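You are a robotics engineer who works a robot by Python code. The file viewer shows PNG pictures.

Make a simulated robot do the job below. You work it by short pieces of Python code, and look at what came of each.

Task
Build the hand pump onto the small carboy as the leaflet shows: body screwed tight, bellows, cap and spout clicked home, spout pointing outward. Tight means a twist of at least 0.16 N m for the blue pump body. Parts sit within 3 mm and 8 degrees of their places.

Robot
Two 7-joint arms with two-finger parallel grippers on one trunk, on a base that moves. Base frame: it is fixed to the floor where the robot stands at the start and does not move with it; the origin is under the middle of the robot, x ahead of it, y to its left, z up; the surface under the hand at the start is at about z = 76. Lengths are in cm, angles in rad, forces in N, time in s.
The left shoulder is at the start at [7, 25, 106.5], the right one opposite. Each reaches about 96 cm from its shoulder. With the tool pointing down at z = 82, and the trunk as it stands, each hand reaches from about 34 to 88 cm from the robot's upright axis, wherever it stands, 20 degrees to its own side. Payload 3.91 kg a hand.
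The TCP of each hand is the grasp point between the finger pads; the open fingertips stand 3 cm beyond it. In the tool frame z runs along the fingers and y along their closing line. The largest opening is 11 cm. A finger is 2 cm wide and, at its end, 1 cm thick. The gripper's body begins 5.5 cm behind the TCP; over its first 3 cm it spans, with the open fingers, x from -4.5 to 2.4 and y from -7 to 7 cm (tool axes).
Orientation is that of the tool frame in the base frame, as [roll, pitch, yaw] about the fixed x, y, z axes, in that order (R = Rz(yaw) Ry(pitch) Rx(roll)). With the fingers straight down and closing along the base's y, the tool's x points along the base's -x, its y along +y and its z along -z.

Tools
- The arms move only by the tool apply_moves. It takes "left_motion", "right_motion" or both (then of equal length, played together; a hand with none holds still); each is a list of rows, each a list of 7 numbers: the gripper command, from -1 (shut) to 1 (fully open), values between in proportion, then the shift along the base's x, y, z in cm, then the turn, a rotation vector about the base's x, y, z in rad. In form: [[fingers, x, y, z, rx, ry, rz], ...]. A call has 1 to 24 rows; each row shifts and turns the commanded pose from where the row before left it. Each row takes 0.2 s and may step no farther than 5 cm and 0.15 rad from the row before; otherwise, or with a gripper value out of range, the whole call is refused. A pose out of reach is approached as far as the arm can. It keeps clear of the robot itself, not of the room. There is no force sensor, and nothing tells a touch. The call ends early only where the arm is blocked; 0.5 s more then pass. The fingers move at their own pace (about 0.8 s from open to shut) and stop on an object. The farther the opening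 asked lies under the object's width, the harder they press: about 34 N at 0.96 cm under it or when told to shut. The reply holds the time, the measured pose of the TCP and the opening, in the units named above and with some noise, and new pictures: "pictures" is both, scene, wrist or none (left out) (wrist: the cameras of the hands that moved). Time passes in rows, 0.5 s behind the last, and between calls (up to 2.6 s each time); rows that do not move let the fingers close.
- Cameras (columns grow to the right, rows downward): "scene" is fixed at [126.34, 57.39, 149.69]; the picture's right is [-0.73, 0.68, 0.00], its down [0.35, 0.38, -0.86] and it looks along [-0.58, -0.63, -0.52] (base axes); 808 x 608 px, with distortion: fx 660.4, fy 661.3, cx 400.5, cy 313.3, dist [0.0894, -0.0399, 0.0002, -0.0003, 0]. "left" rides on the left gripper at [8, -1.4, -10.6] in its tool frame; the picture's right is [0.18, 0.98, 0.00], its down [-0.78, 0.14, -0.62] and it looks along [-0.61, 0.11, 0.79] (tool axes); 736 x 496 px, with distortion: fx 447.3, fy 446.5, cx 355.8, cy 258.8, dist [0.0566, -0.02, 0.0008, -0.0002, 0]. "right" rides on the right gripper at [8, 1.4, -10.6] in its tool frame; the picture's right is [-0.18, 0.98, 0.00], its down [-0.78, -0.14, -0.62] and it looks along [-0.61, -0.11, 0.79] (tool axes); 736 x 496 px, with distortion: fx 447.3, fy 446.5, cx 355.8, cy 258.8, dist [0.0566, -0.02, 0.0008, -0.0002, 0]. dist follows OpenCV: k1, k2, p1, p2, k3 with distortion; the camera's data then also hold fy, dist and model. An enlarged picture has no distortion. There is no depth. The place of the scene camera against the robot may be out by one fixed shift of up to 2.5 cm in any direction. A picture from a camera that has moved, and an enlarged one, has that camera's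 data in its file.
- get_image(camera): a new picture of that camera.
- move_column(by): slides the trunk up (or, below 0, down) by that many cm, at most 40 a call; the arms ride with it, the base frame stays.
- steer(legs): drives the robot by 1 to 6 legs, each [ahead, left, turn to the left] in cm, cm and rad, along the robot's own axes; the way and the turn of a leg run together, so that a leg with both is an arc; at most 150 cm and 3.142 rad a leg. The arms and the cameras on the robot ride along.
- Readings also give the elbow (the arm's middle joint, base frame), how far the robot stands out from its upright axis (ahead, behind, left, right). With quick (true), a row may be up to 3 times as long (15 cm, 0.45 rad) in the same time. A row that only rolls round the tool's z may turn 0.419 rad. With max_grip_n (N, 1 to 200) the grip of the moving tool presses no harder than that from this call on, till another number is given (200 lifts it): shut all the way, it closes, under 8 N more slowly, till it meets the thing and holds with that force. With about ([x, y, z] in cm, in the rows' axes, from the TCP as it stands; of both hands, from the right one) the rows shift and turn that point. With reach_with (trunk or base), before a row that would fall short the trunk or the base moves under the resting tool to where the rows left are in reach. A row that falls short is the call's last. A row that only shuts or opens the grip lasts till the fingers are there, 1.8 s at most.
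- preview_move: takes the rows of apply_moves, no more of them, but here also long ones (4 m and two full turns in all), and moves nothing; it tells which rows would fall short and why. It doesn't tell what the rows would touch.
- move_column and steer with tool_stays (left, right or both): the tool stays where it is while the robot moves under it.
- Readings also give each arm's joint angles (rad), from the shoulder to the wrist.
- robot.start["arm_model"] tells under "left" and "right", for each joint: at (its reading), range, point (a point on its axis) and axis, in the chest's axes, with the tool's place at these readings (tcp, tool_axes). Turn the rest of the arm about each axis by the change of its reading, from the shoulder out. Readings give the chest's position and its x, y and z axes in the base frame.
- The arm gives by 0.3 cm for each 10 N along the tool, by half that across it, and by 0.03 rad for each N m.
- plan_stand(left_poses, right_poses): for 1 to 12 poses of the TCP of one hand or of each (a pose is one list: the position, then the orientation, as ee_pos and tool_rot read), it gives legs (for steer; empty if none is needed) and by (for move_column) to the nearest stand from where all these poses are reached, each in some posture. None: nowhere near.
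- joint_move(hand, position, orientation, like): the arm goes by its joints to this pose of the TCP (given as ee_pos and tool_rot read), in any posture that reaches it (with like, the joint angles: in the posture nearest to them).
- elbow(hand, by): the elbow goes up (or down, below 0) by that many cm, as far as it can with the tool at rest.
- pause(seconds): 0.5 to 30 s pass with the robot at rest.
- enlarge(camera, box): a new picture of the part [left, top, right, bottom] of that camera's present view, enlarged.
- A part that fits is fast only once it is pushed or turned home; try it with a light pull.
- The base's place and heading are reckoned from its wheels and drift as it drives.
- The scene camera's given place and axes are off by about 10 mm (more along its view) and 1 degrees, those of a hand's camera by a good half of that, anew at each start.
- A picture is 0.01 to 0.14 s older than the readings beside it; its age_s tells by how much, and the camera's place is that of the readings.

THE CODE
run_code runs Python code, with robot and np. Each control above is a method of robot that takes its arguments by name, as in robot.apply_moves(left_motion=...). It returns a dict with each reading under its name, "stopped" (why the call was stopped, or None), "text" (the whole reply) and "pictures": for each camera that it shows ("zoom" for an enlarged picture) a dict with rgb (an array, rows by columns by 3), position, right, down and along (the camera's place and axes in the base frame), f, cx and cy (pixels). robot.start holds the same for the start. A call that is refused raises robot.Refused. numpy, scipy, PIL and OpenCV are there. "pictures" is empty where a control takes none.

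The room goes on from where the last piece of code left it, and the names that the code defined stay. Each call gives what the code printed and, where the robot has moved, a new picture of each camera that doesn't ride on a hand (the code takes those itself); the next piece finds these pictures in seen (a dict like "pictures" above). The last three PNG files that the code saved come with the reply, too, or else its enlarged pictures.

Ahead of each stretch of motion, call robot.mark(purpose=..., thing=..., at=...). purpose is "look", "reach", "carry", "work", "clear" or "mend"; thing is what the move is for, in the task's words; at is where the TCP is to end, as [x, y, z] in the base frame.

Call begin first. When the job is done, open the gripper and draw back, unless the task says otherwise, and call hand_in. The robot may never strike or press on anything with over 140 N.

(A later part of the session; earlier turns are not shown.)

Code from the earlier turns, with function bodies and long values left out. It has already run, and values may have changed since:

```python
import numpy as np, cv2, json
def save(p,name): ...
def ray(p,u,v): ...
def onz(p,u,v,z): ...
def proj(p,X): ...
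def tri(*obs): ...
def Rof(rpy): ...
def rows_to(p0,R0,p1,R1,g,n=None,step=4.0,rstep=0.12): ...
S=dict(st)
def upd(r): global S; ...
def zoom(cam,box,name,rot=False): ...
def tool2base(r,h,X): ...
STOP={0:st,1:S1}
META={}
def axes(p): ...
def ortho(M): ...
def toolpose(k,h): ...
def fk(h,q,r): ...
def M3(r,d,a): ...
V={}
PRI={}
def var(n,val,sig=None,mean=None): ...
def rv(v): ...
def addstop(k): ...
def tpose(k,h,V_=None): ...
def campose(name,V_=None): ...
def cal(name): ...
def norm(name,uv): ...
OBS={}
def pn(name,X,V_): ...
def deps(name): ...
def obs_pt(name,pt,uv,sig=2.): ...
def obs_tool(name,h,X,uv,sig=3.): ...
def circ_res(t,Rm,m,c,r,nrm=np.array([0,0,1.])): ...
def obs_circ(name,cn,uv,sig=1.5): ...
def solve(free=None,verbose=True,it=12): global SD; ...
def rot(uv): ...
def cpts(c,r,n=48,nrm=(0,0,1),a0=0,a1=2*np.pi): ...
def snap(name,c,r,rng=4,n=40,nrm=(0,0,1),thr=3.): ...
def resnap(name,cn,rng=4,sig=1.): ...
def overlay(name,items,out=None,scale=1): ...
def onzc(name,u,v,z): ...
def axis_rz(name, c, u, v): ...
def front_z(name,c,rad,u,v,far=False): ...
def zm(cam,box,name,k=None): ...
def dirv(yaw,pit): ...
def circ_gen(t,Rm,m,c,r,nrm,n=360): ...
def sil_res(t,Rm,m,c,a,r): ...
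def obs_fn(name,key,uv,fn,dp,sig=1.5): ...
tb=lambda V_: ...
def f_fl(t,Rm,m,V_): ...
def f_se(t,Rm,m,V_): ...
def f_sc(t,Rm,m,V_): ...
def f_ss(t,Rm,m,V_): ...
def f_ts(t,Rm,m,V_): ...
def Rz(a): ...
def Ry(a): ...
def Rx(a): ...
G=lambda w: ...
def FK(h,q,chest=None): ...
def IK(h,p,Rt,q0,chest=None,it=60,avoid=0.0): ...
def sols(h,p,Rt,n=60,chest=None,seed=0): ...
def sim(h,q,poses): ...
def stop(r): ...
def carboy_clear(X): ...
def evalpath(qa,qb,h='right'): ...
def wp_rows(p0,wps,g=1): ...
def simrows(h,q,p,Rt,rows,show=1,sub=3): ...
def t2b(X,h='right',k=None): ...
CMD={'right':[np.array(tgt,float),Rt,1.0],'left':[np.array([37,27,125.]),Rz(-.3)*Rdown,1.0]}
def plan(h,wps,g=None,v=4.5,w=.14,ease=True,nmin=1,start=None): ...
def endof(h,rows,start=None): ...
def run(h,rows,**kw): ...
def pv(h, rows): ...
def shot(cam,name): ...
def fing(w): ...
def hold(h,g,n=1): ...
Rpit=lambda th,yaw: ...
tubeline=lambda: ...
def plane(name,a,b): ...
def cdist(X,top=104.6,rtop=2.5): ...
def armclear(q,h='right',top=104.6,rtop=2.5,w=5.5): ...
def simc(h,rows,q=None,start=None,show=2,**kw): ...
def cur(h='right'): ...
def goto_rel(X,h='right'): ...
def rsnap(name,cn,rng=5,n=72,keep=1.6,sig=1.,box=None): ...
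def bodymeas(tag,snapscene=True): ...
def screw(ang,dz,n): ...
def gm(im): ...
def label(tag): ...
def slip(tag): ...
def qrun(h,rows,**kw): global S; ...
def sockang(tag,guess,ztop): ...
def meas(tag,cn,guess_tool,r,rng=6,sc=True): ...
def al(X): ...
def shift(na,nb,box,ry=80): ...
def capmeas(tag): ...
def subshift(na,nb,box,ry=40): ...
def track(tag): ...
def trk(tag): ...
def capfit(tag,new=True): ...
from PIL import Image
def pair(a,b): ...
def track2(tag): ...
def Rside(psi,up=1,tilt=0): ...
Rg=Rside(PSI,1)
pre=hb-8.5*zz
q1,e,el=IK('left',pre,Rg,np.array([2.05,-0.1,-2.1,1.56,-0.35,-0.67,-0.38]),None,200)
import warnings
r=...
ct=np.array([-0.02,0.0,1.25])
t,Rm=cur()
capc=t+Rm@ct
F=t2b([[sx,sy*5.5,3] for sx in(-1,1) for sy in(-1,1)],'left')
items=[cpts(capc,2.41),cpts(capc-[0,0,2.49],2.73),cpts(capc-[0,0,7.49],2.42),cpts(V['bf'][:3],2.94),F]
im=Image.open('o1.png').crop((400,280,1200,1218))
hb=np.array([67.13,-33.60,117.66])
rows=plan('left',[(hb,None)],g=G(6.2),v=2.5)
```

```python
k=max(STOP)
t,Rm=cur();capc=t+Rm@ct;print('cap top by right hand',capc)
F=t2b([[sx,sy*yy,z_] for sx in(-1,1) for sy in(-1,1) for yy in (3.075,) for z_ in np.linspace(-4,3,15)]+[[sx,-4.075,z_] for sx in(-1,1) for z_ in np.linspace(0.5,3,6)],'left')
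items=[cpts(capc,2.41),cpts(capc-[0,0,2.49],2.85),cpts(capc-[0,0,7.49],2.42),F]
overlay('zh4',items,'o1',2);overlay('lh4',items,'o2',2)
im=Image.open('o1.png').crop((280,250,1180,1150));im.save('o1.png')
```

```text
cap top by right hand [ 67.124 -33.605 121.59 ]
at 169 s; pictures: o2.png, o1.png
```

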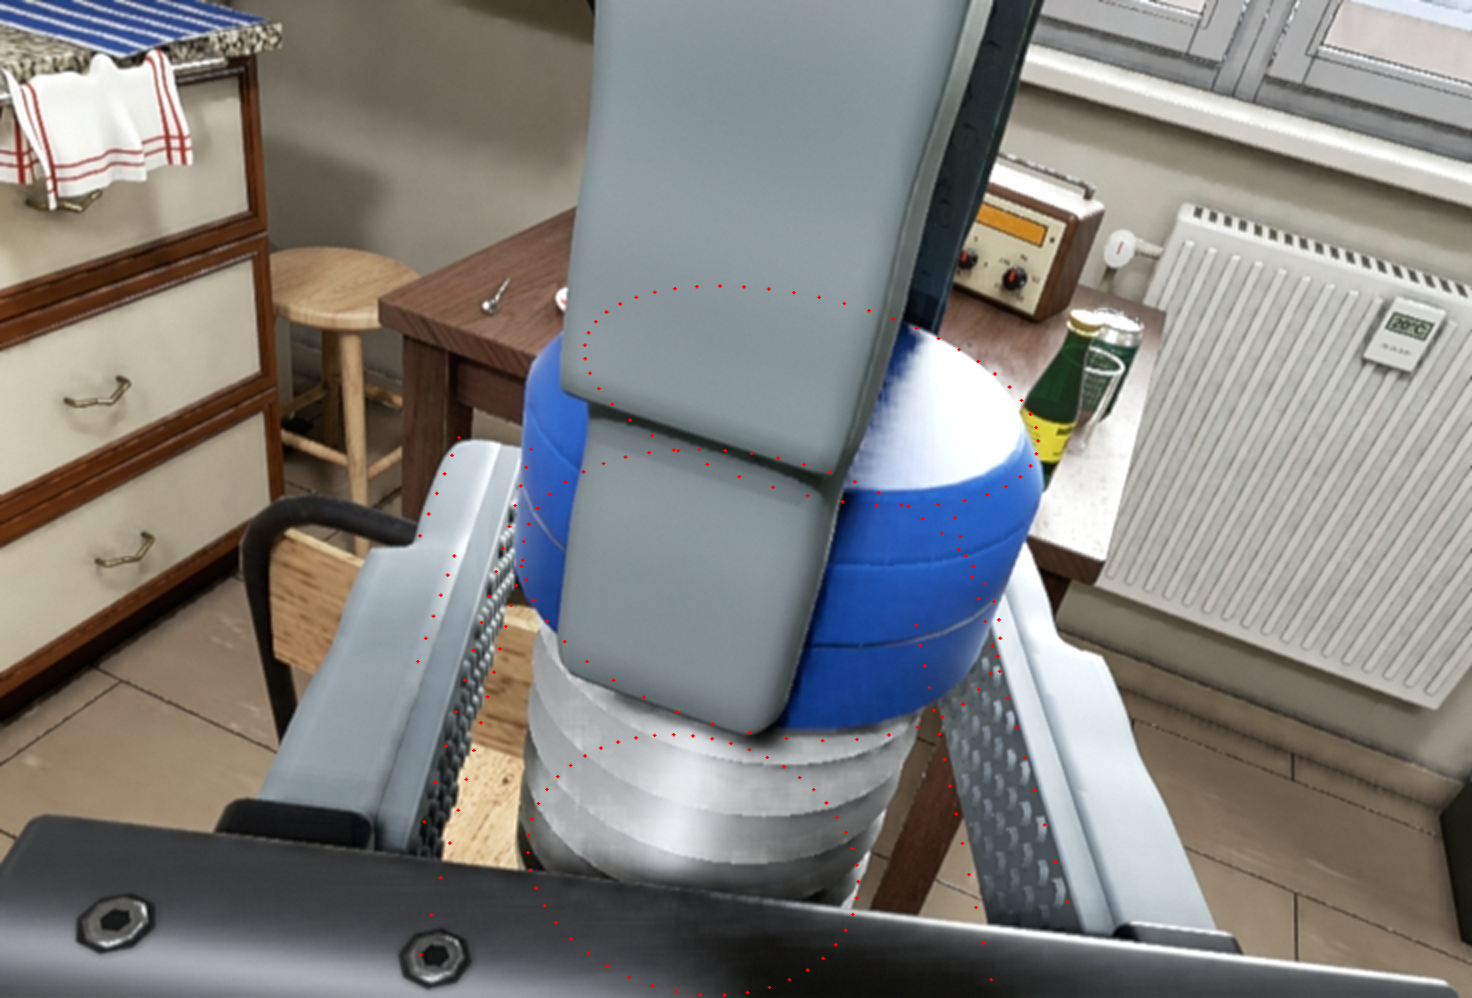

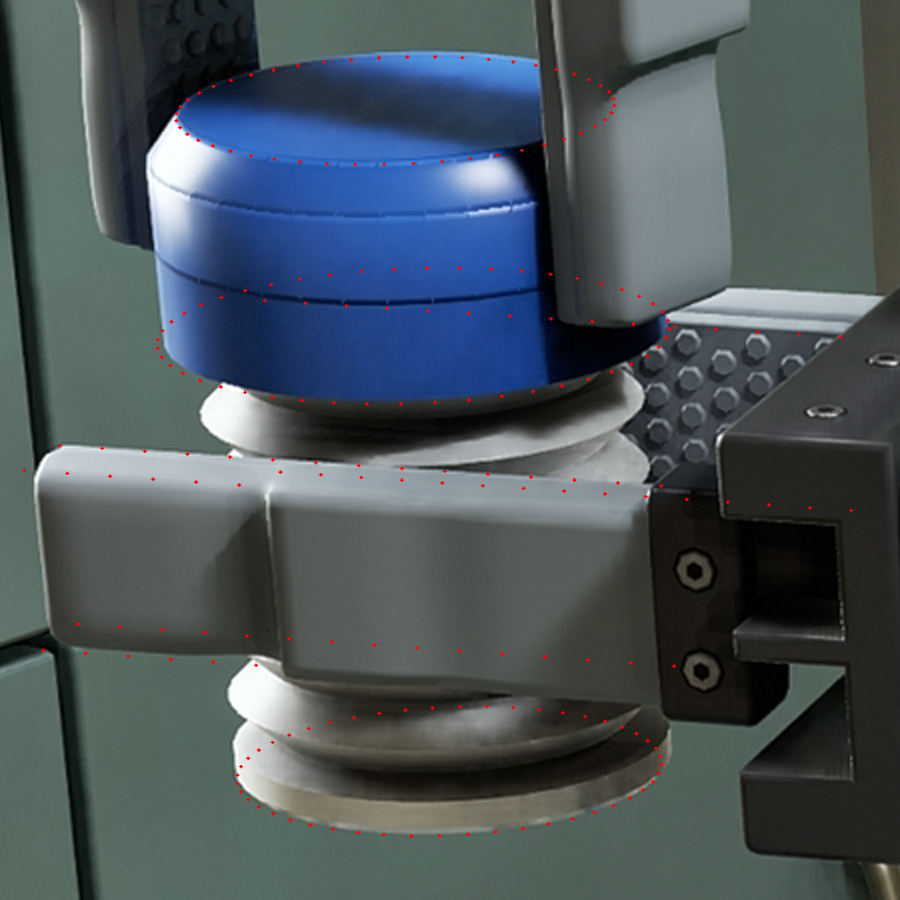

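```python
def trk3(tag,ref='zh5'):
    zm('scene',[245,85,345,170],'zh'+tag)
    print('   cap',subshift(ref,'zh'+tag,(205,170,400,320),60),'bellows',subshift(ref,'zh'+tag,(250,480,480,555),25),'lfinger',subshift(ref,'zh'+tag,(150,340,300,460),25),'gaps',S['left_finger_gap'],S['right_finger_gap'],S['left_ee_pos'],S['right_ee_pos'])
qrun('left',[[G(6.2),0,0,0.24,0,0,0],[G(6.2),0,0,0,0,0,0],[-1,0,0,0,0,0,0]],max_grip_n=200)
zm('scene',[245,85,345,170],'zh5');print(subshift('zh4','zh5',(205,170,400,320),20),subshift('zh4','zh5',(250,480,480,555),20),S['left_finger_gap'])
p0=CMD['right'][0].copy()
robot.mark(purpose='mend',thing='pull the cap off the bellows',at=[float(p0[0]),float(p0[1]),float(p0[2]+3)])
qrun('right',[[-1,0,0,0.25,0,0,0]]*2);trk3('6')
```

```text
t 170.8 None [67.15, -33.69, 117.8] q7 -0.545 err [ 0.02 -0.09 -0.1 ] [0.001 0.006 0.   ]
[-1.32  2.89  0.98] [-0.91  2.66  0.92] 4.8
t 171.5 None [67.11, -33.51, 122.99] q7 0.201 err [ 0.015 -0.19  -0.31 ] [-0.002  0.002 -0.   ]
   cap [-0.57 -7.79  0.98] bellows [-0.76 -7.12  0.98] lfinger [-0.83 -7.77  0.84] gaps 4.8 5.39 [67.24, -33.57, 118.12] [67.11, -33.51, 122.99]
at 171 s; pictures: scene, zh5.png, zh6.png
```

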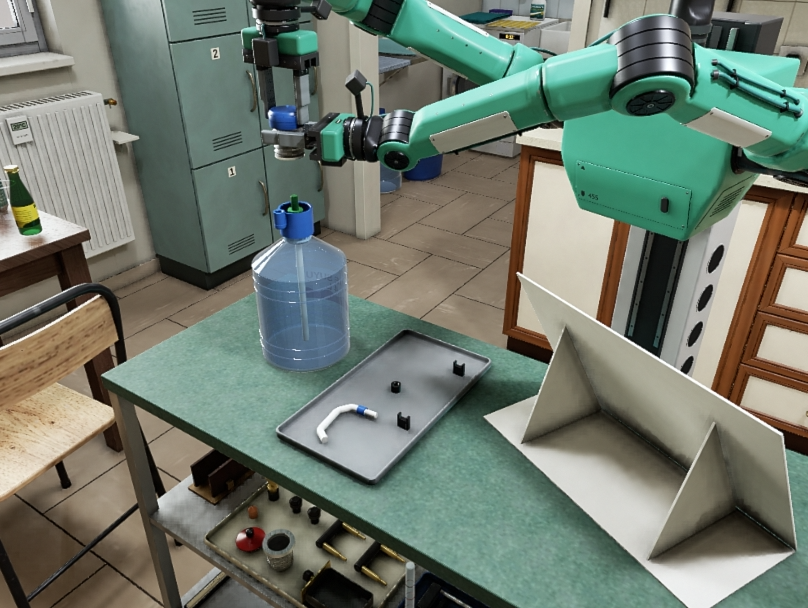

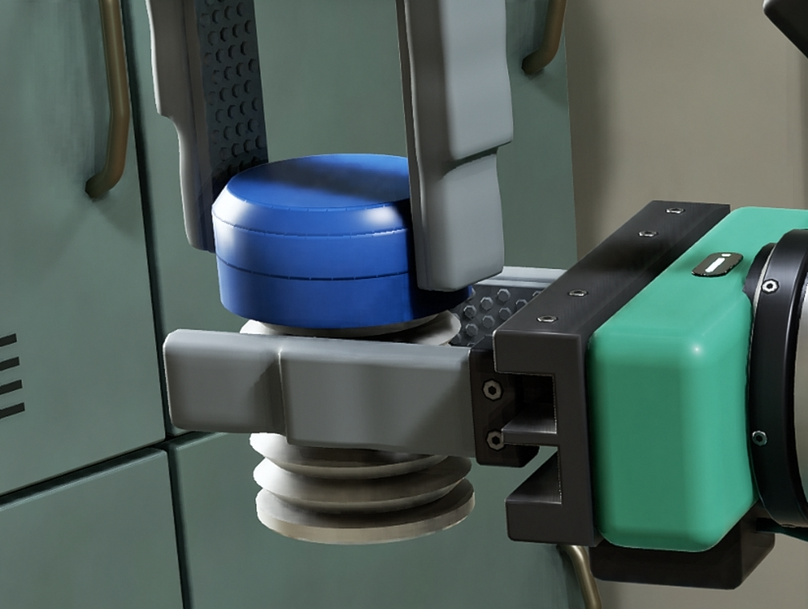

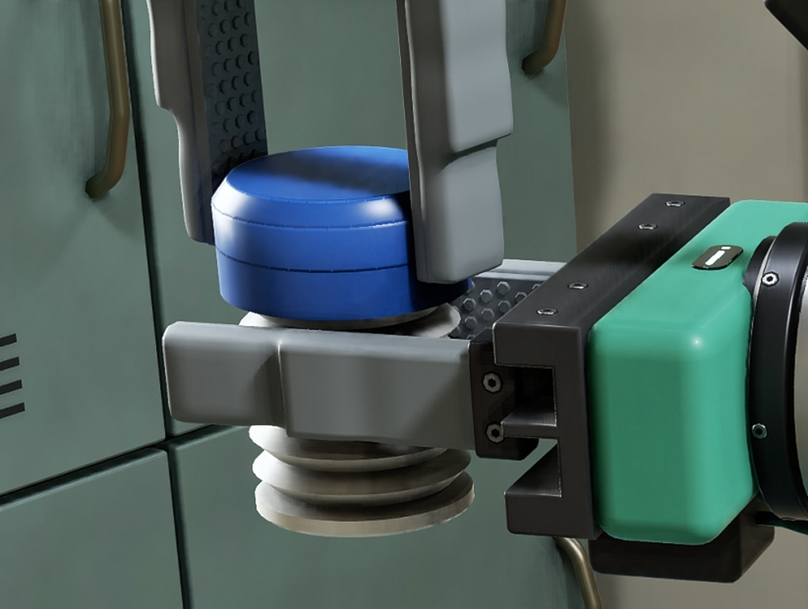

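```python
for i,tag in enumerate(['7','8','9']):
    qrun('right',[[-1,0,0,0.25,0,0,0]]*2);trk3(tag)
    a_=subshift('zh5','zh'+tag,(205,170,400,320),90);b_=subshift('zh5','zh'+tag,(250,480,480,555),28)
    if b_[1]-a_[1]>8: print('off');break
```

```text
t 172.9 None [67.06, -33.43, 123.65] q7 0.201 err [-0.035 -0.11  -0.15 ] [-0.002  0.002 -0.   ]
   cap [  2.73 -42.04   0.97] bellows [1.18 0.28 0.97] lfinger [0.67 0.21 0.96] gaps 4.8 5.39 [67.17, -33.53, 117.76] [67.06, -33.43, 123.65]
off
at 173 s; pictures: scene, zh7.png
```

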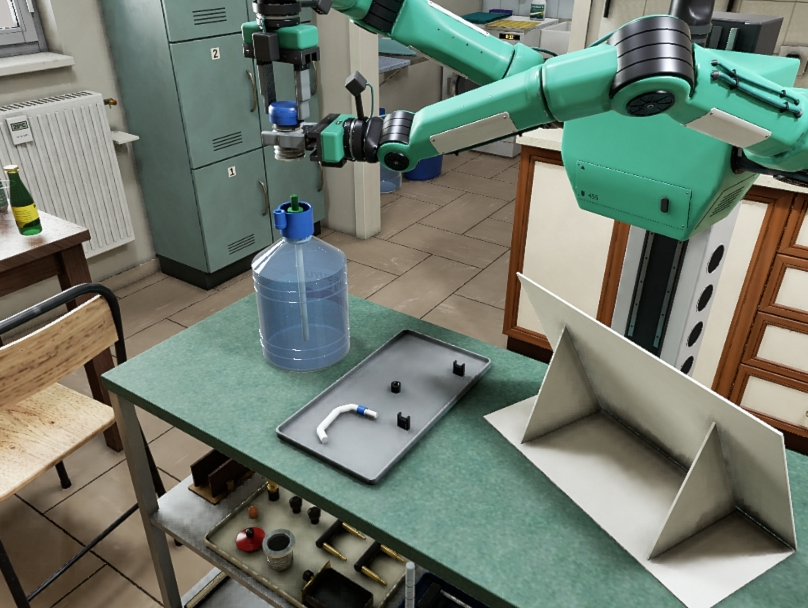

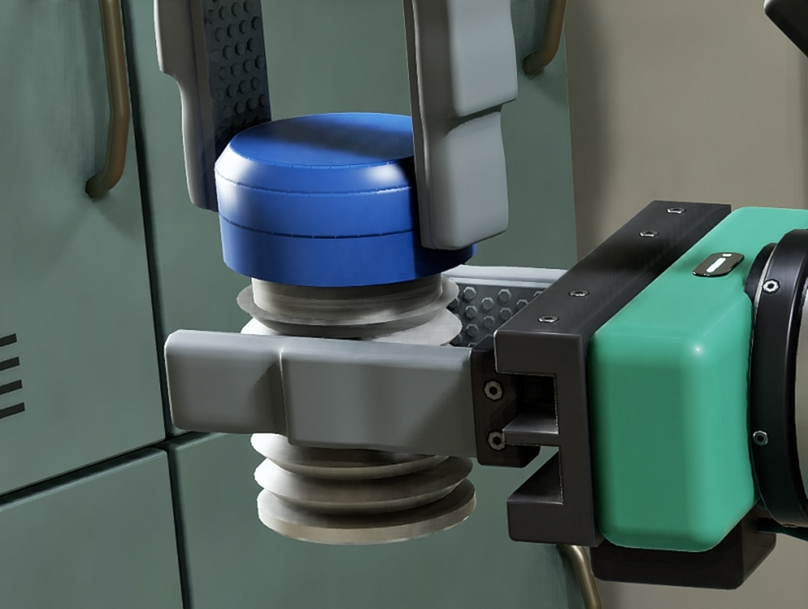

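```python
p0=CMD['left'][0].copy()
tg=p0+[-0.07,0.16,-8.35]
robot.mark(purpose='carry',thing='bellows',at=[float(tg[0]),float(tg[1]),float(tg[2]-2.1)])
rows=plan('left',[(p0+[0,0,-1.0],None),(tg,None)],v=2.2)
if pv('left',rows):
    run('left',rows)
    zm('scene',[245,140,345,225],'zk1');zm('left',[160,60,560,460],'lk1');zm('right',[230,0,530,220],'rk1')
```

```text
every row is in reach
t 174.8 stopped None
left [67.21, -33.39, 109.64] [1.223, -1.569, 0.961] gap 4.8 q [1.805, -0.218, -2.079, 1.236, -0.436, -0.541, -0.627] elb [44.49, 14.59, 124.31]
right [67.06, -33.44, 123.65] [-3.14, -0.003, -2.842] gap 5.39 q [2.166, 0.681, -1.892, 1.208, 1.97, -1.796, 0.199] elb [34.08, -48.63, 133.83]
cmd [ 67.06 -33.44 109.55] err [0.15 0.05 0.09] [-0.001  0.001  0.002]
at 175 s; pictures: scene, zk1.png, lk1.png, rk1.png
```

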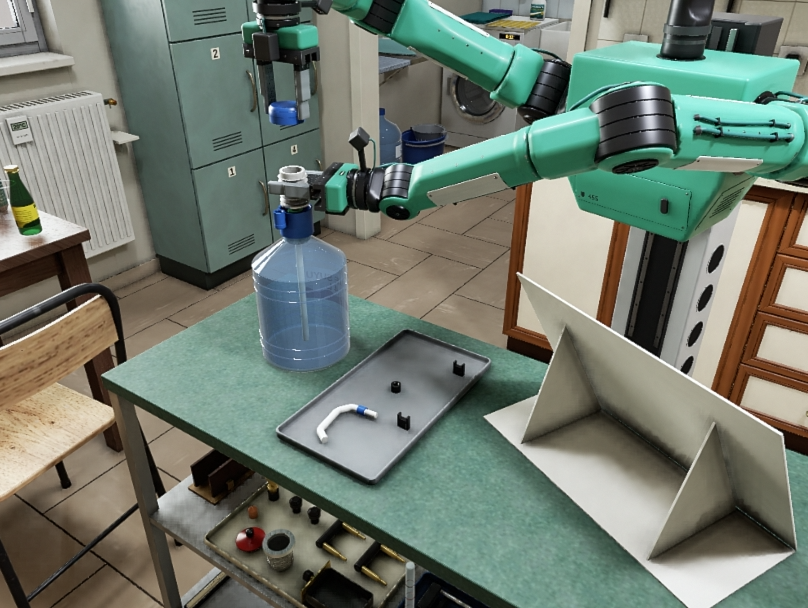

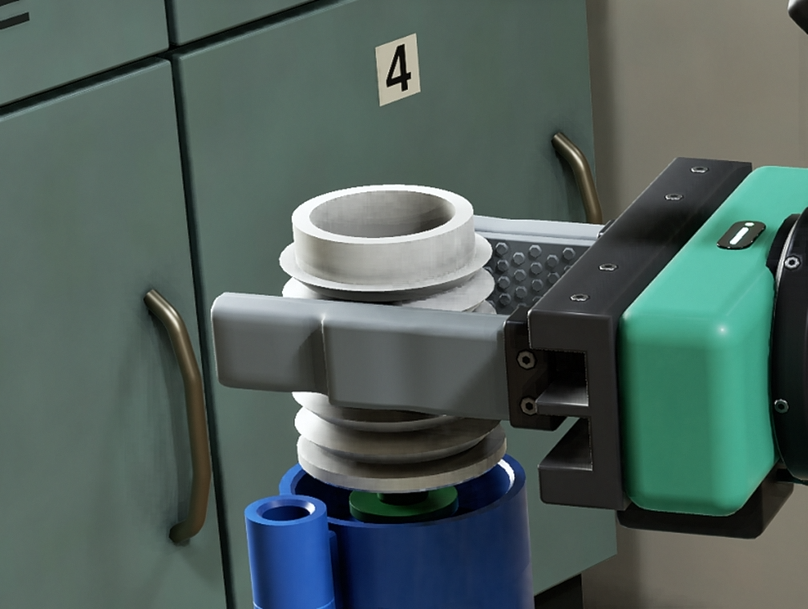

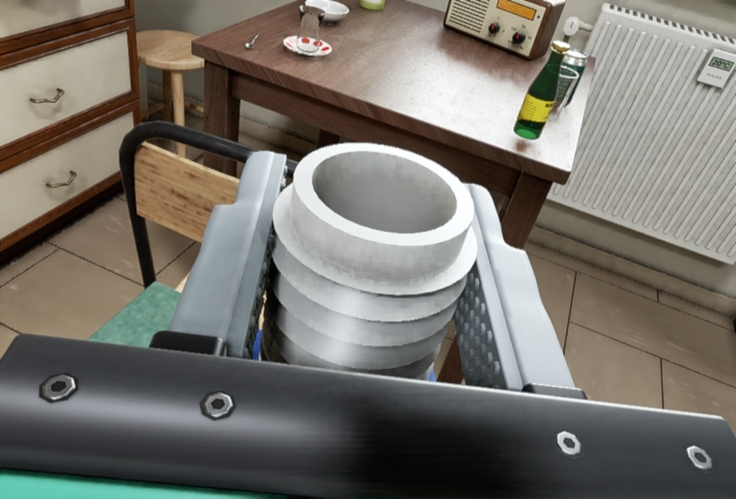

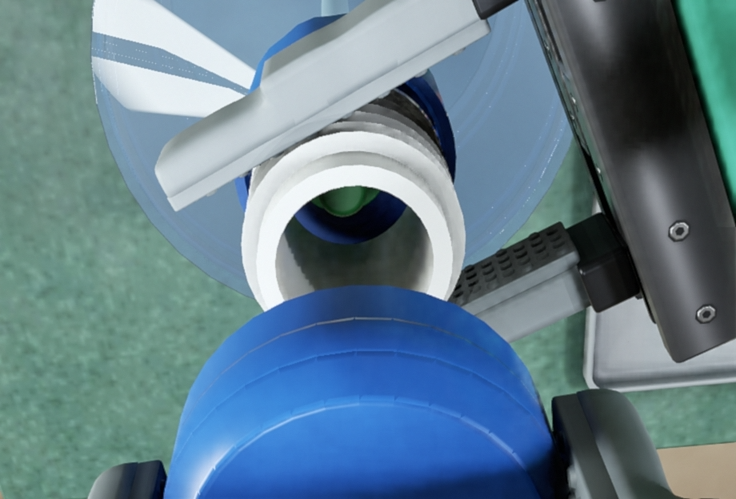

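```python
k=max(STOP)
for h in('left','right'):
    nn=f'n_{h}{k}';PRI[nn]=(np.zeros(6),np.array([.12,.12,.12,.002,.002,.002]))
tl_,Rl=cur('left')
var('kt',np.r_[tl_[0]-0.05,tl_[1],tl_[2]-3.75+6.02,1.69]);PRI['kt']=(V['kt'].copy(),np.array([1,1,1,.003]))
items=[cpts(V['kt'][:3],1.69),cpts(V['kt'][:3]-[0,0,6.02],1.69),cpts(V['kt'][:3]-[0,0,6.02],2.42),cpts(V['bf'][:3],2.94)]
overlay('zk1',items,'o1');overlay('rk1',items,'o2');overlay('lk1',items,'o3')
```

```text
at 175 s; pictures: o1.png, o2.png, o3.png
```

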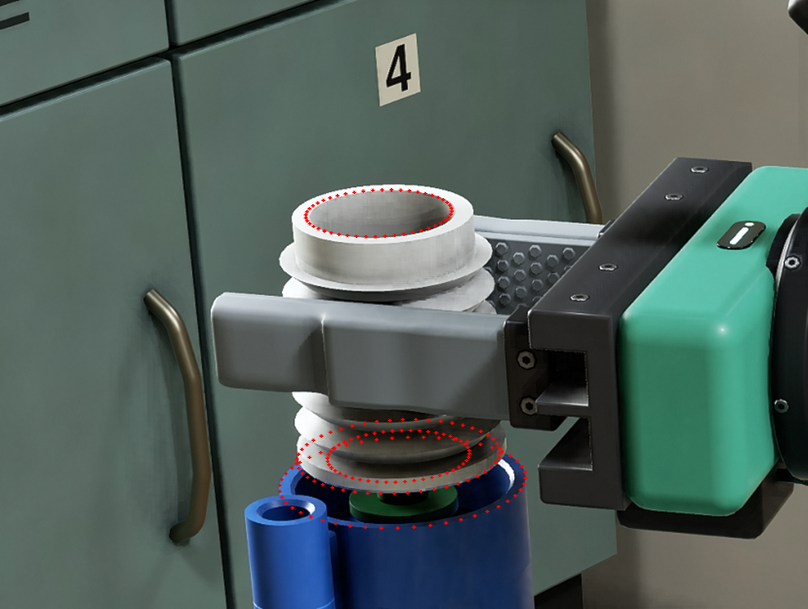

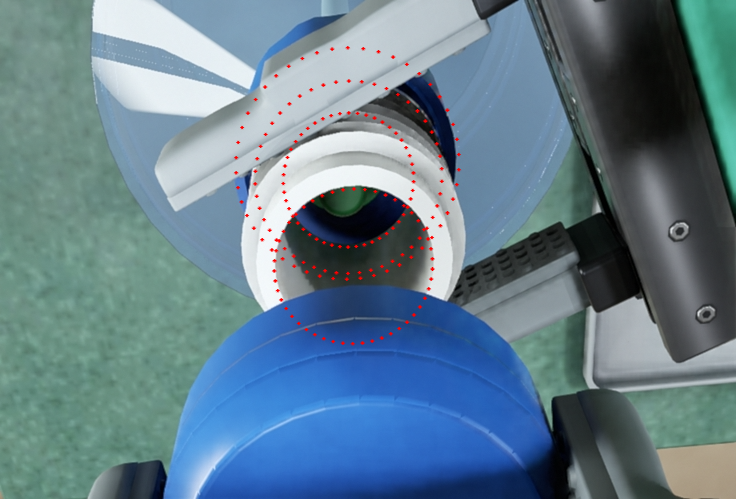

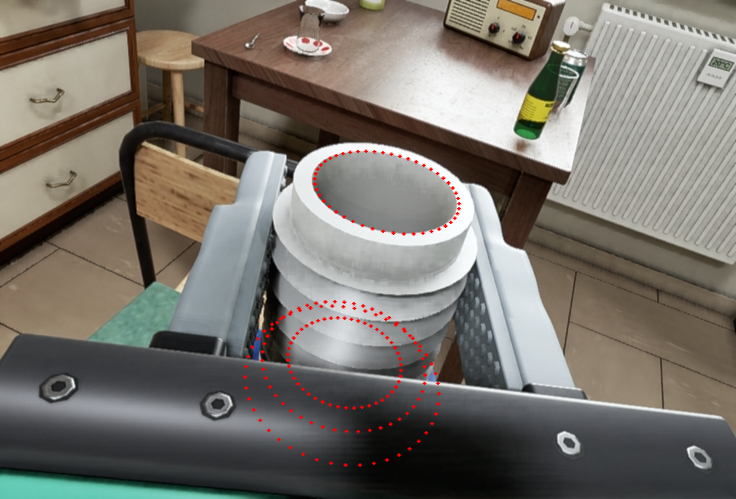

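```python
def clr(*ns):
    for k_ in [k_ for k_ in OBS if k_[0] in ns]: del OBS[k_]
def belfit(tag,rimbox,bottom=True):
    k=max(STOP);z,r_='zk'+tag,'rk'+tag;nn=f'n_right{k}';PRI[nn]=(np.zeros(6),np.array([.12,.12,.12,.002,.002,.002]))
    for it in range(2):
        o=[rsnap(z,'kt',5 if it==0 else 3),rsnap(r_,'kt',5 if it==0 else 3,box=lambda u,v:v<285),rsnap(r_,'bf',4,n=144,box=rimbox)]
        fr=['kt',nn]
        if bottom:
            o+=[rsnap(r_,'kb',6 if it==0 else 3,n=144,box=lambda u,v:v>212 and 297<u<402)]
            fr+=['kb']
            o+=[rsnap(z,'kf',5 if it==0 else 3,n=144,box=lambda u,v:v>466)]
            OBS[(z,'link')]=(lambda V_:np.r_[(V_['kf'][:3]-V_['kb'][:3])/.005,(V_['kt'][2]-V_['kb'][2]-6.02)/.02],['kf','kb','kt']);fr+=['kf']
        solve(free=fr,verbose=False)
    print(o,'top',V['kt'][:3]-V['bf'][:3],'bottom',V['kb'][:3]-V['bf'][:3],V['kf'][3],V[nn],SD['kt'])
    clr(z,r_)
var('kb',np.r_[V['kt'][:3]-[0,0,6.02],1.69]);PRI['kb']=(V['kb'].copy(),np.array([1,1,1,.003]))
var('kf',np.r_[V['kt'][:3]-[0,0,6.02],2.44]);PRI['kf']=(V['kf'].copy(),np.array([1,1,1,.03]))
belfit('1',lambda u,v:(u>425 and 75<v<165) or (u<250 and 180<v<205))
items=[cpts(V['kt'][:3],1.69),cpts(V['kb'][:3],1.69),cpts(V['kf'][:3],V['kf'][3]),cpts(V['bf'][:3],2.94),cpts(np.r_[V['bf'][:2],107.4],.5,16)]
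overlay('zk1',items,'o1',2);overlay('rk1',items,'o2',2)
Image.open('o1.png').crop((450,340,1150,1100)).save('o1.png');Image.open('o2.png').crop((400,0,1050,700)).save('o2.png')
```

```text
bad []
bad []
[(72, 72), (42, 42), (23, 23), (44, 44), (57, 57)] top [0.041 0.117 6.705] bottom [0.012 0.087 0.707] 2.416425974432277 [0.002 0.07  0.057 0.    0.    0.   ] [0.023 0.024 0.013 0.003]
at 175 s; pictures: o1.png, o2.png
```

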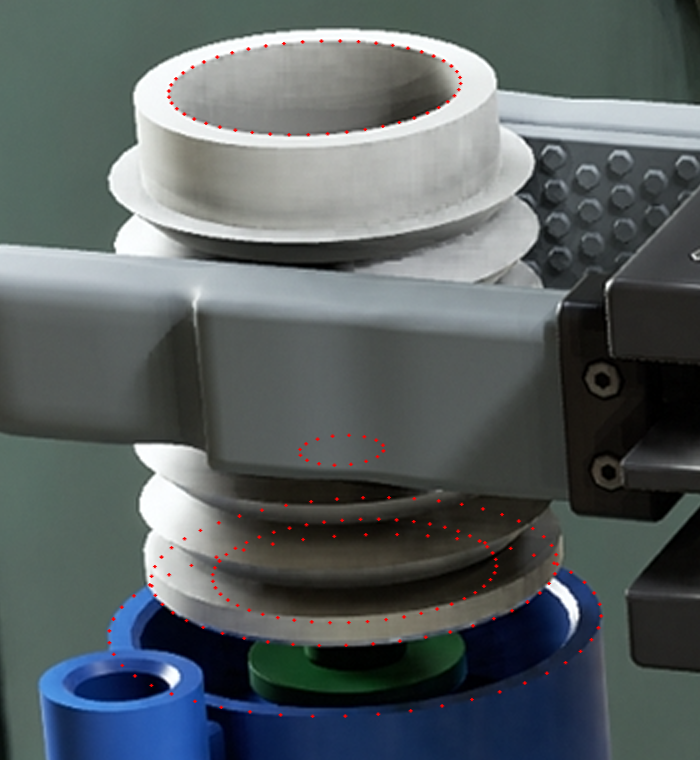

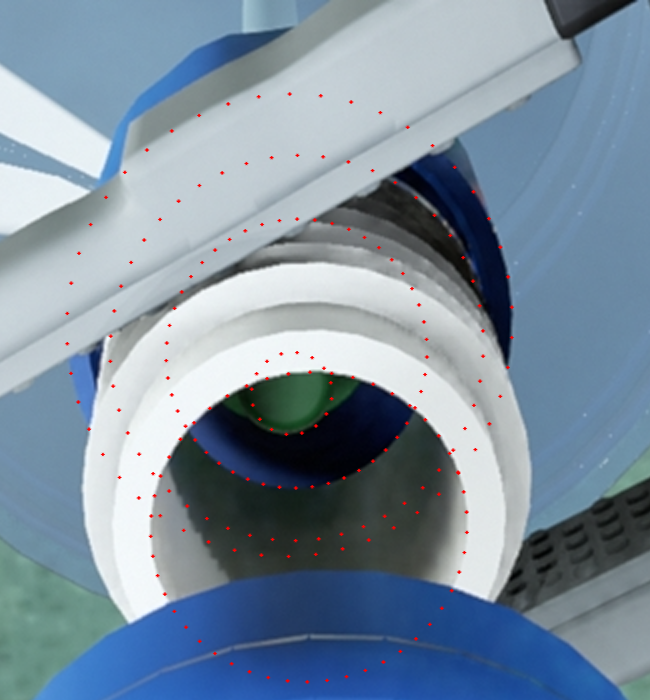

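```python
rows=[[-1,-0.03,-0.10,-0.35,0.004,-0.004,0],[-1,0,0,-0.6,0,0,0],[-1,0,0,-0.6,0,0,0],[-1,0,0,-0.3,0,0,0]]
qrun('left',rows)
zm('scene',[245,140,345,225],'zk2');zm('right',[230,0,530,220],'rk2')
for n in('kt','kb','kf'): V[n][:3]+=[-0.03,-0.1,-1.85];PRI[n]=(V[n].copy(),PRI[n][1])
def topfit(tag,new=False):
    z,r_='zk'+tag,'rk'+tag
    if new: zm('scene',[245,140,345,225],z);zm('right',[230,0,530,220],r_)
    k=META[r_][1];nn=f'n_right{k}';V[nn][:]=V[f'n_right{KREF}']+np.r_[np.array(STOP[KREF]['right_ee_pos'])-STOP[k]['right_ee_pos'],0,0,0];PRI[nn]=(V[nn].copy(),np.array([.08,.08,.08,.002,.002,.002]))
    for it in range(2):
        o=[rsnap(z,'kt',6 if it==0 else 3),rsnap(r_,'kt',6 if it==0 else 3,box=lambda u,v:v<280),rsnap(r_,'bf',4,n=144,box=RIMBOX)]
        solve(free=['kt',nn],verbose=False)
    print('   ',o,'top off axis',V['kt'][:2]-V['bf'][:2],'above held height',round(V['kt'][2]-V['lf'][2],3),'chest',S['chest axes'][2][:2]);clr(z,r_)
KREF=META['rk1'][1];RIMBOX=lambda u,v:(u>400 and 55<v<165) or (u<250 and 180<v<205)
topfit('2')
items=[cpts(V['kt'][:3],1.69),cpts(V['kt'][:3]-[0,0,6.0],1.69),cpts(V['bf'][:3],2.94),cpts(np.r_[V['bf'][:2],107.4],.5,16)]
overlay('zk2',items,'o1');overlay('rk2',items,'o2',2);Image.open('o2.png').crop((400,0,1050,700)).save('o2.png')
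```

```text
t 176.0 None [67.02, -33.57, 107.59] q7 -0.635 err [-0.01 -0.03 -0.11] [ 0.002 -0.001 -0.001]
bad []
bad []
    [(72, 72), (56, 56), (28, 30)] top off axis [-0.131 -0.034] above held height 0.389 chest [0.0046, -0.002]
at 176 s; pictures: scene, rk2.png, o1.png, o2.png
```

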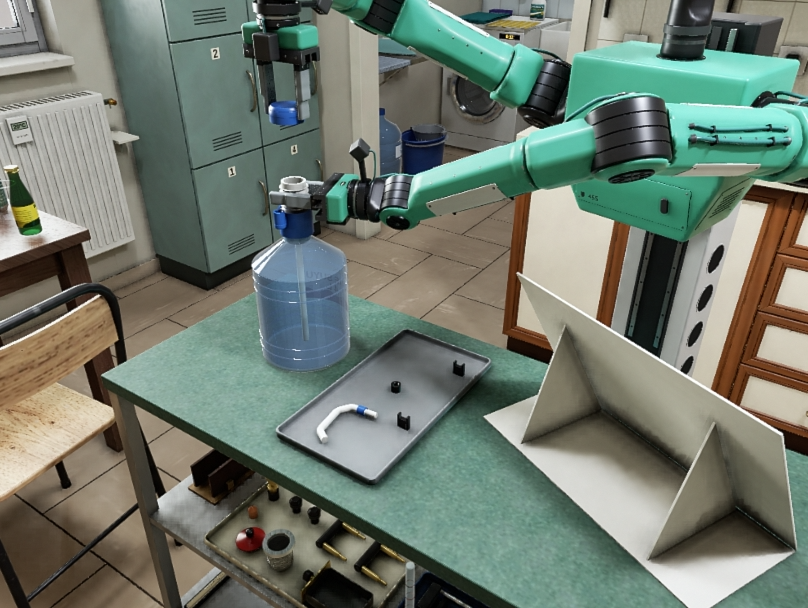

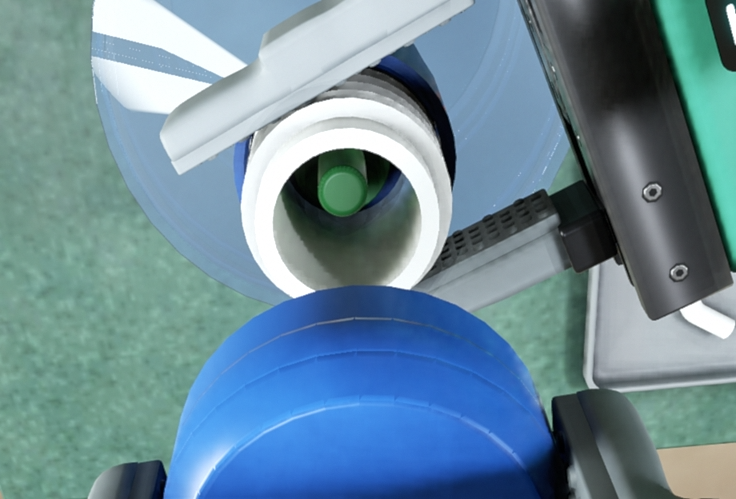

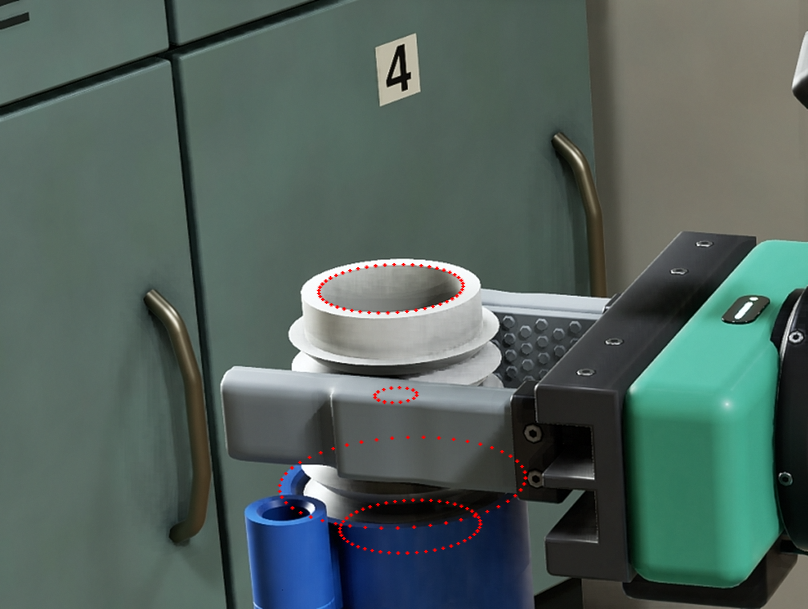

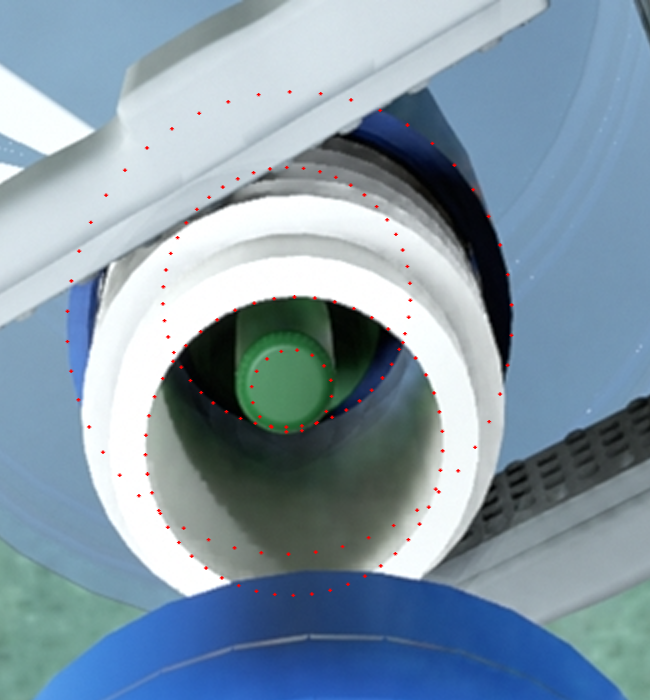

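```python
qrun('left',[[-1,0.10,0.03,-0.1,0,0,0],[-1,0,0,-0.13,0,0,0]])
V['kt'][:3]+=[0.1,0.03,-0.23];PRI['kt']=(V['kt'].copy(),PRI['kt'][1])
topfit('3',True)
```

```text
t 176.7 None [67.03, -33.43, 107.4] q7 -0.632 err [-0.1   0.08 -0.07] [ 0.002 -0.001 -0.001]
bad []
bad []
    [(72, 72), (52, 55), (29, 30)] top off axis [-0.039  0.035] above held height 0.171 chest [0.0046, -0.002]
at 177 s; pictures: scene, zk3.png, rk3.png
```

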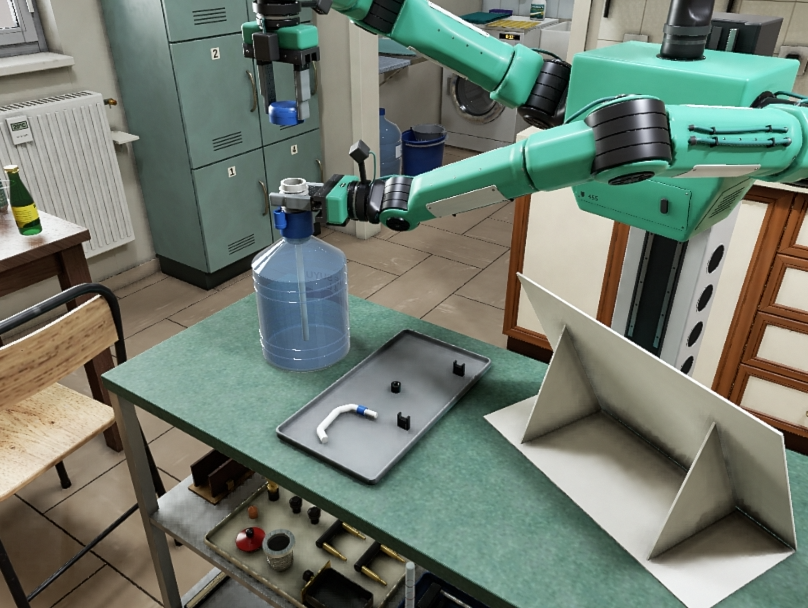

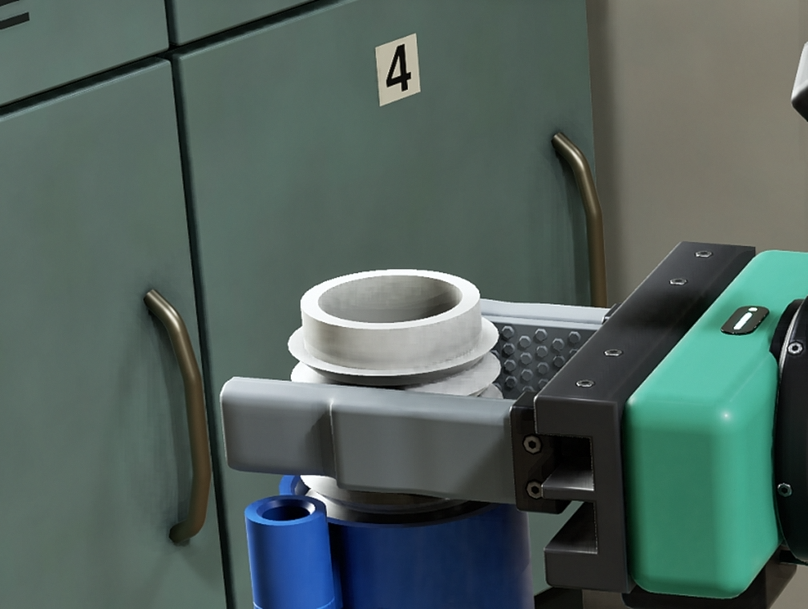

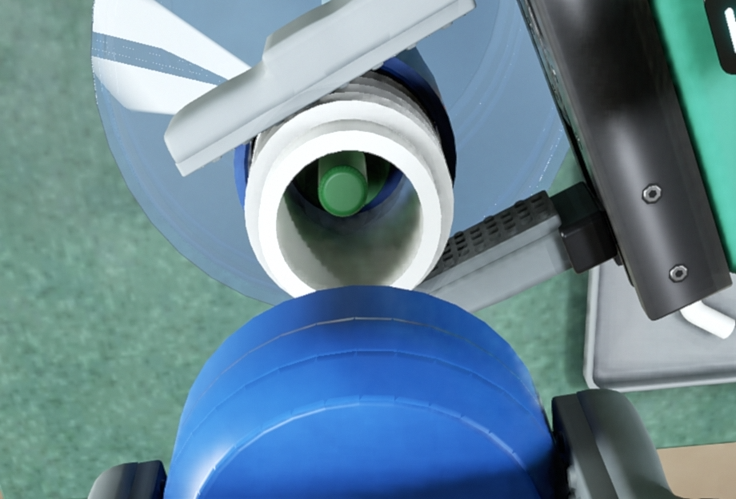

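```python
p0=CMD['left'][0].copy()
robot.mark(purpose='work',thing='press the bellows home',at=[float(p0[0]),float(p0[1]),float(p0[2]-0.2)])
qrun('left',[[-1,0.06,-0.04,-0.32,0,0,0],[-1,0.05,-0.025,-0.28,0,0,0]])
V['kt'][:3]+=[0.03,-0.03,-0.17];PRI['kt']=(V['kt'].copy(),PRI['kt'][1])
topfit('4',True)
tb=(295,255,490,370)
print('vs 3',subshift('zk3','zk4',tb,20),'vs held #0',subshift('zl8','zk4',(0+295,255,490,370),20) if False else '')
```

```text
t 177.6 None [67.14, -33.51, 107.27] q7 -0.688 err [-0.1    0.065  0.4  ] [-0.003  0.001  0.001]
bad []
bad []
    [(72, 72), (54, 54), (28, 29)] top off axis [0.012 0.009] above held height 0.002 chest [0.0033, -0.0013]
vs 3 [-1.87  7.03  0.97] vs held #0
at 178 s; pictures: scene, zk4.png, rk4.png
```

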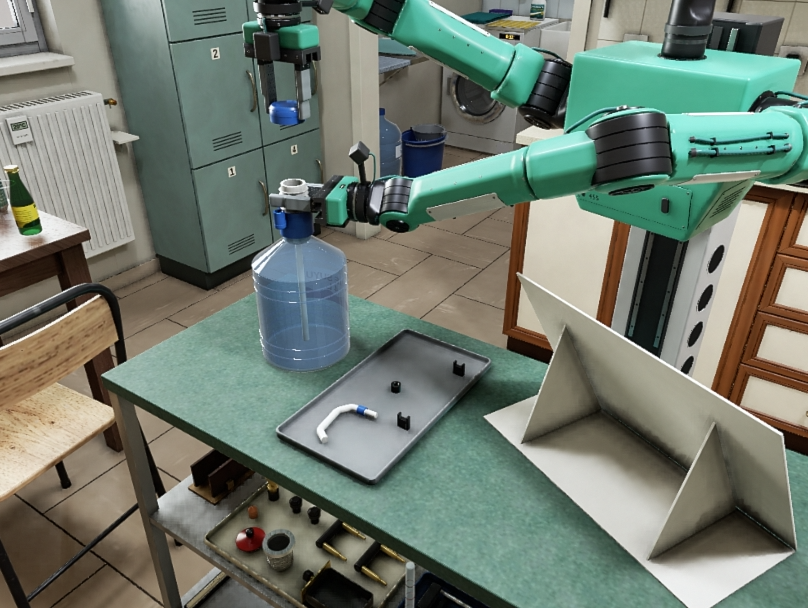

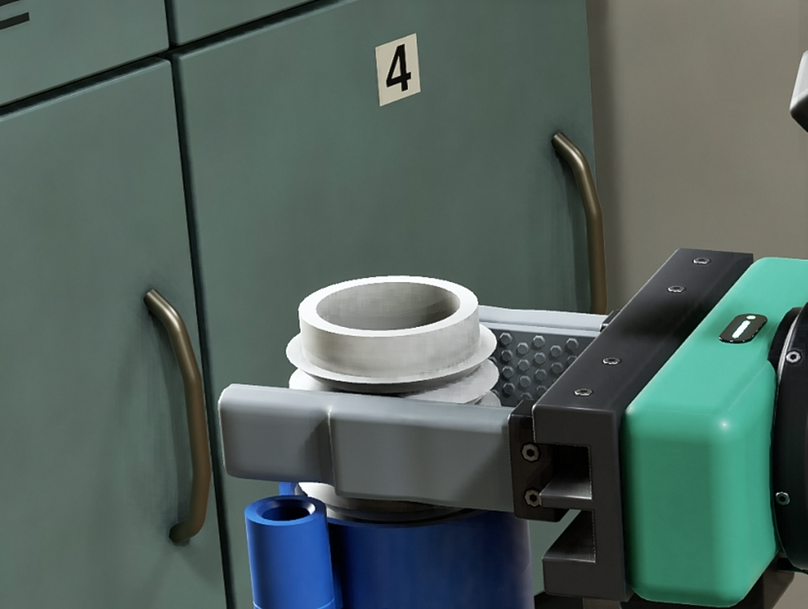

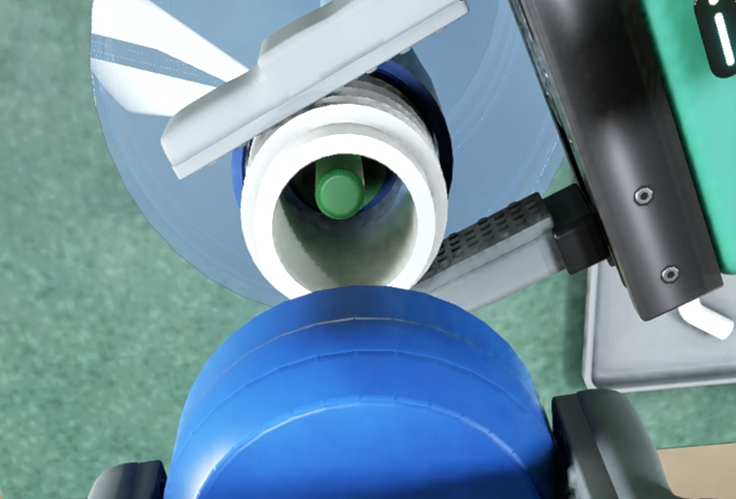

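```python
robot.mark(purpose='work',thing='light pull on the bellows',at=[float(p0[0]),float(p0[1]),float(p0[2]-0.15)])
qrun('left',[[-1,-0.05,0.025,0.28,0,0,0],[-1,-0.05,0.025,0.29,0,0,0]])
topfit('5',True)
print('vs 4',subshift('zk4','zk5',tb,20),'finger',subshift('zk4','zk5',(212,375,345,490),20),'hand',subshift('zk4','zk5',(520,240,780,560),20))
```

```text
t 178.1 None [67.15, -33.52, 107.28] q7 -0.691 err [ 0.01   0.005 -0.16 ] [-0.003  0.003 -0.001]
Traceback (most recent call last):
  File "code129", line 11, in topfit
    solve(free=['kt',nn],verbose=False)
    ~~~~~^^^^^^^^^^^^^^^^^^^^^^^^^^^^^^
  File "code13", line 91, in solve
    bad=[(k,round(float(np.sqrt((fn(V)**2).mean())),1)) for k,(fn,ds) in OBS.items() if np.sqrt((fn(V)**2).mean())>1.5]
                                                                                                 ~~^^^
  File "code16", line 13, in <lambda>
    OBS[(name,key)]=(lambda V_:fn(*campose(name,V_),m,V_)*w,list(set(deps(name)+dp)))
                               ~~^^^^^^^^^^^^^^^^^^^^^^^^
  File "code16", line 15, in f_fl
    def f_fl(t,Rm,m,V_): c,a,d=tb(V_);return circ_gen(t,Rm,m,c,d[0],a)
                               ~~^^^^
TypeError: 'tuple' object is not callable
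at 178 s; pictures: scene, zk5.png, rk5.png
```

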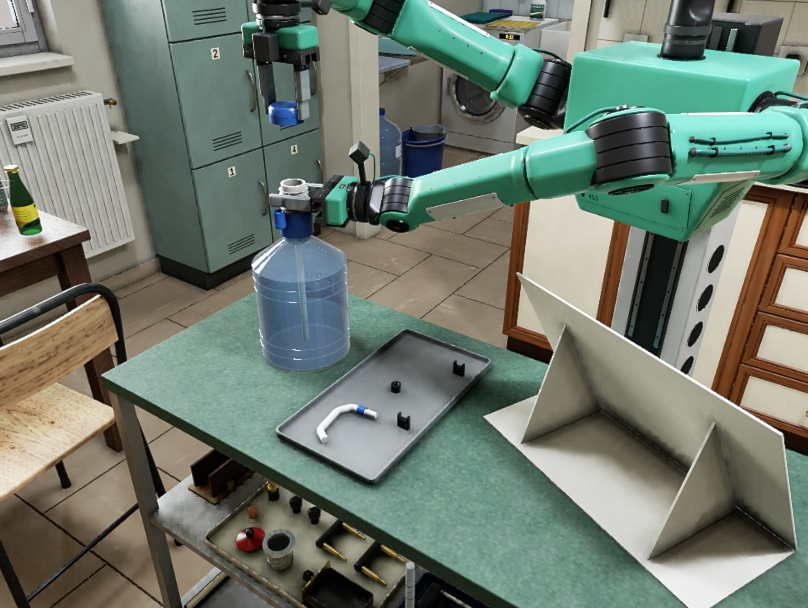

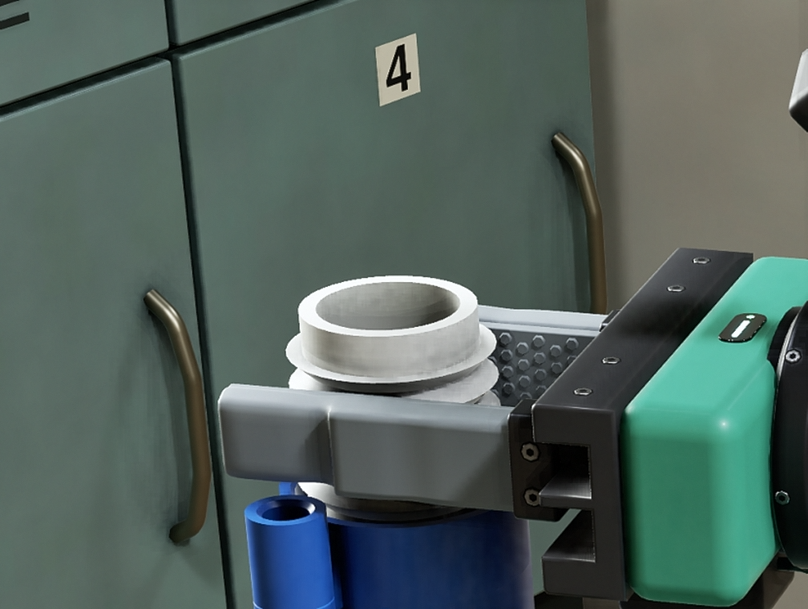

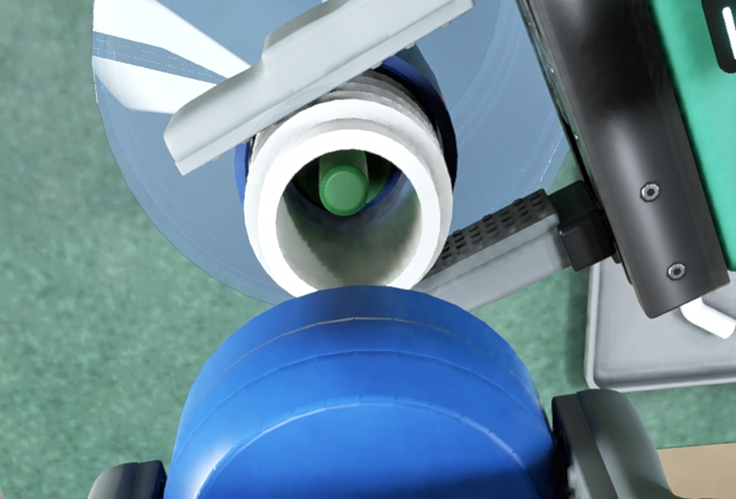

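```python
OBS_old=dict(OBS);OBS.clear()
TB=(295,255,490,370)
topfit('5')
print('vs 4',subshift('zk4','zk5',TB,20),'finger',subshift('zk4','zk5',(212,375,345,490),20),'hand',subshift('zk4','zk5',(520,240,780,560),20))
print('right cam shift 3->4',subshift('rk3','rk4',(80,20,170,280),15),'3->5',subshift('rk3','rk5',(80,20,170,280),15))
for n in('zk3','zk4','zk5'): print(STOP[META[n][1]]['chest axes'][2])
```

```text
bad []
bad []
    [(72, 72), (56, 56), (27, 29)] top off axis [0.015 0.004] above held height 0.007 chest [0.0047, -0.0021]
vs 4 [-0.32 -0.17  0.99] finger [-0.13 -0.08  0.99] hand [-0.6  -0.23  0.97]
right cam shift 3->4 [-1.22  1.75  0.93] 3->5 [-0.17 -0.63  0.97]
[0.0046, -0.002, 1.0]
[0.0033, -0.0013, 1.0]
[0.0047, -0.0021, 1.0]
at 178 s; pictures: none, as the robot has not moved
```

```python
qrun('left',[[-1,-0.015,0.008,0.07,0,0,0]])
topfit('6',True)
print('vs 4',subshift('zk4','zk6',TB,20),'hand',subshift('zk4','zk6',(520,240,780,560),20),'right cam',subshift('rk3','rk6',(80,20,170,280),15))
```

```text
t 178.4 None [67.15, -33.52, 107.28] q7 -0.691 err [ 0.025 -0.003 -0.23 ] [-0.005  0.005 -0.001]
bad []
bad []
    [(72, 72), (56, 56), (27, 28)] top off axis [0.021 0.01 ] above held height 0.009 chest [0.0047, -0.0023]
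vs 4 [-0.41 -0.18  0.99] hand [-0.73 -0.29  0.97] right cam [0.52 0.07 0.98]
at 178 s; pictures: scene, zk6.png, rk6.png
```

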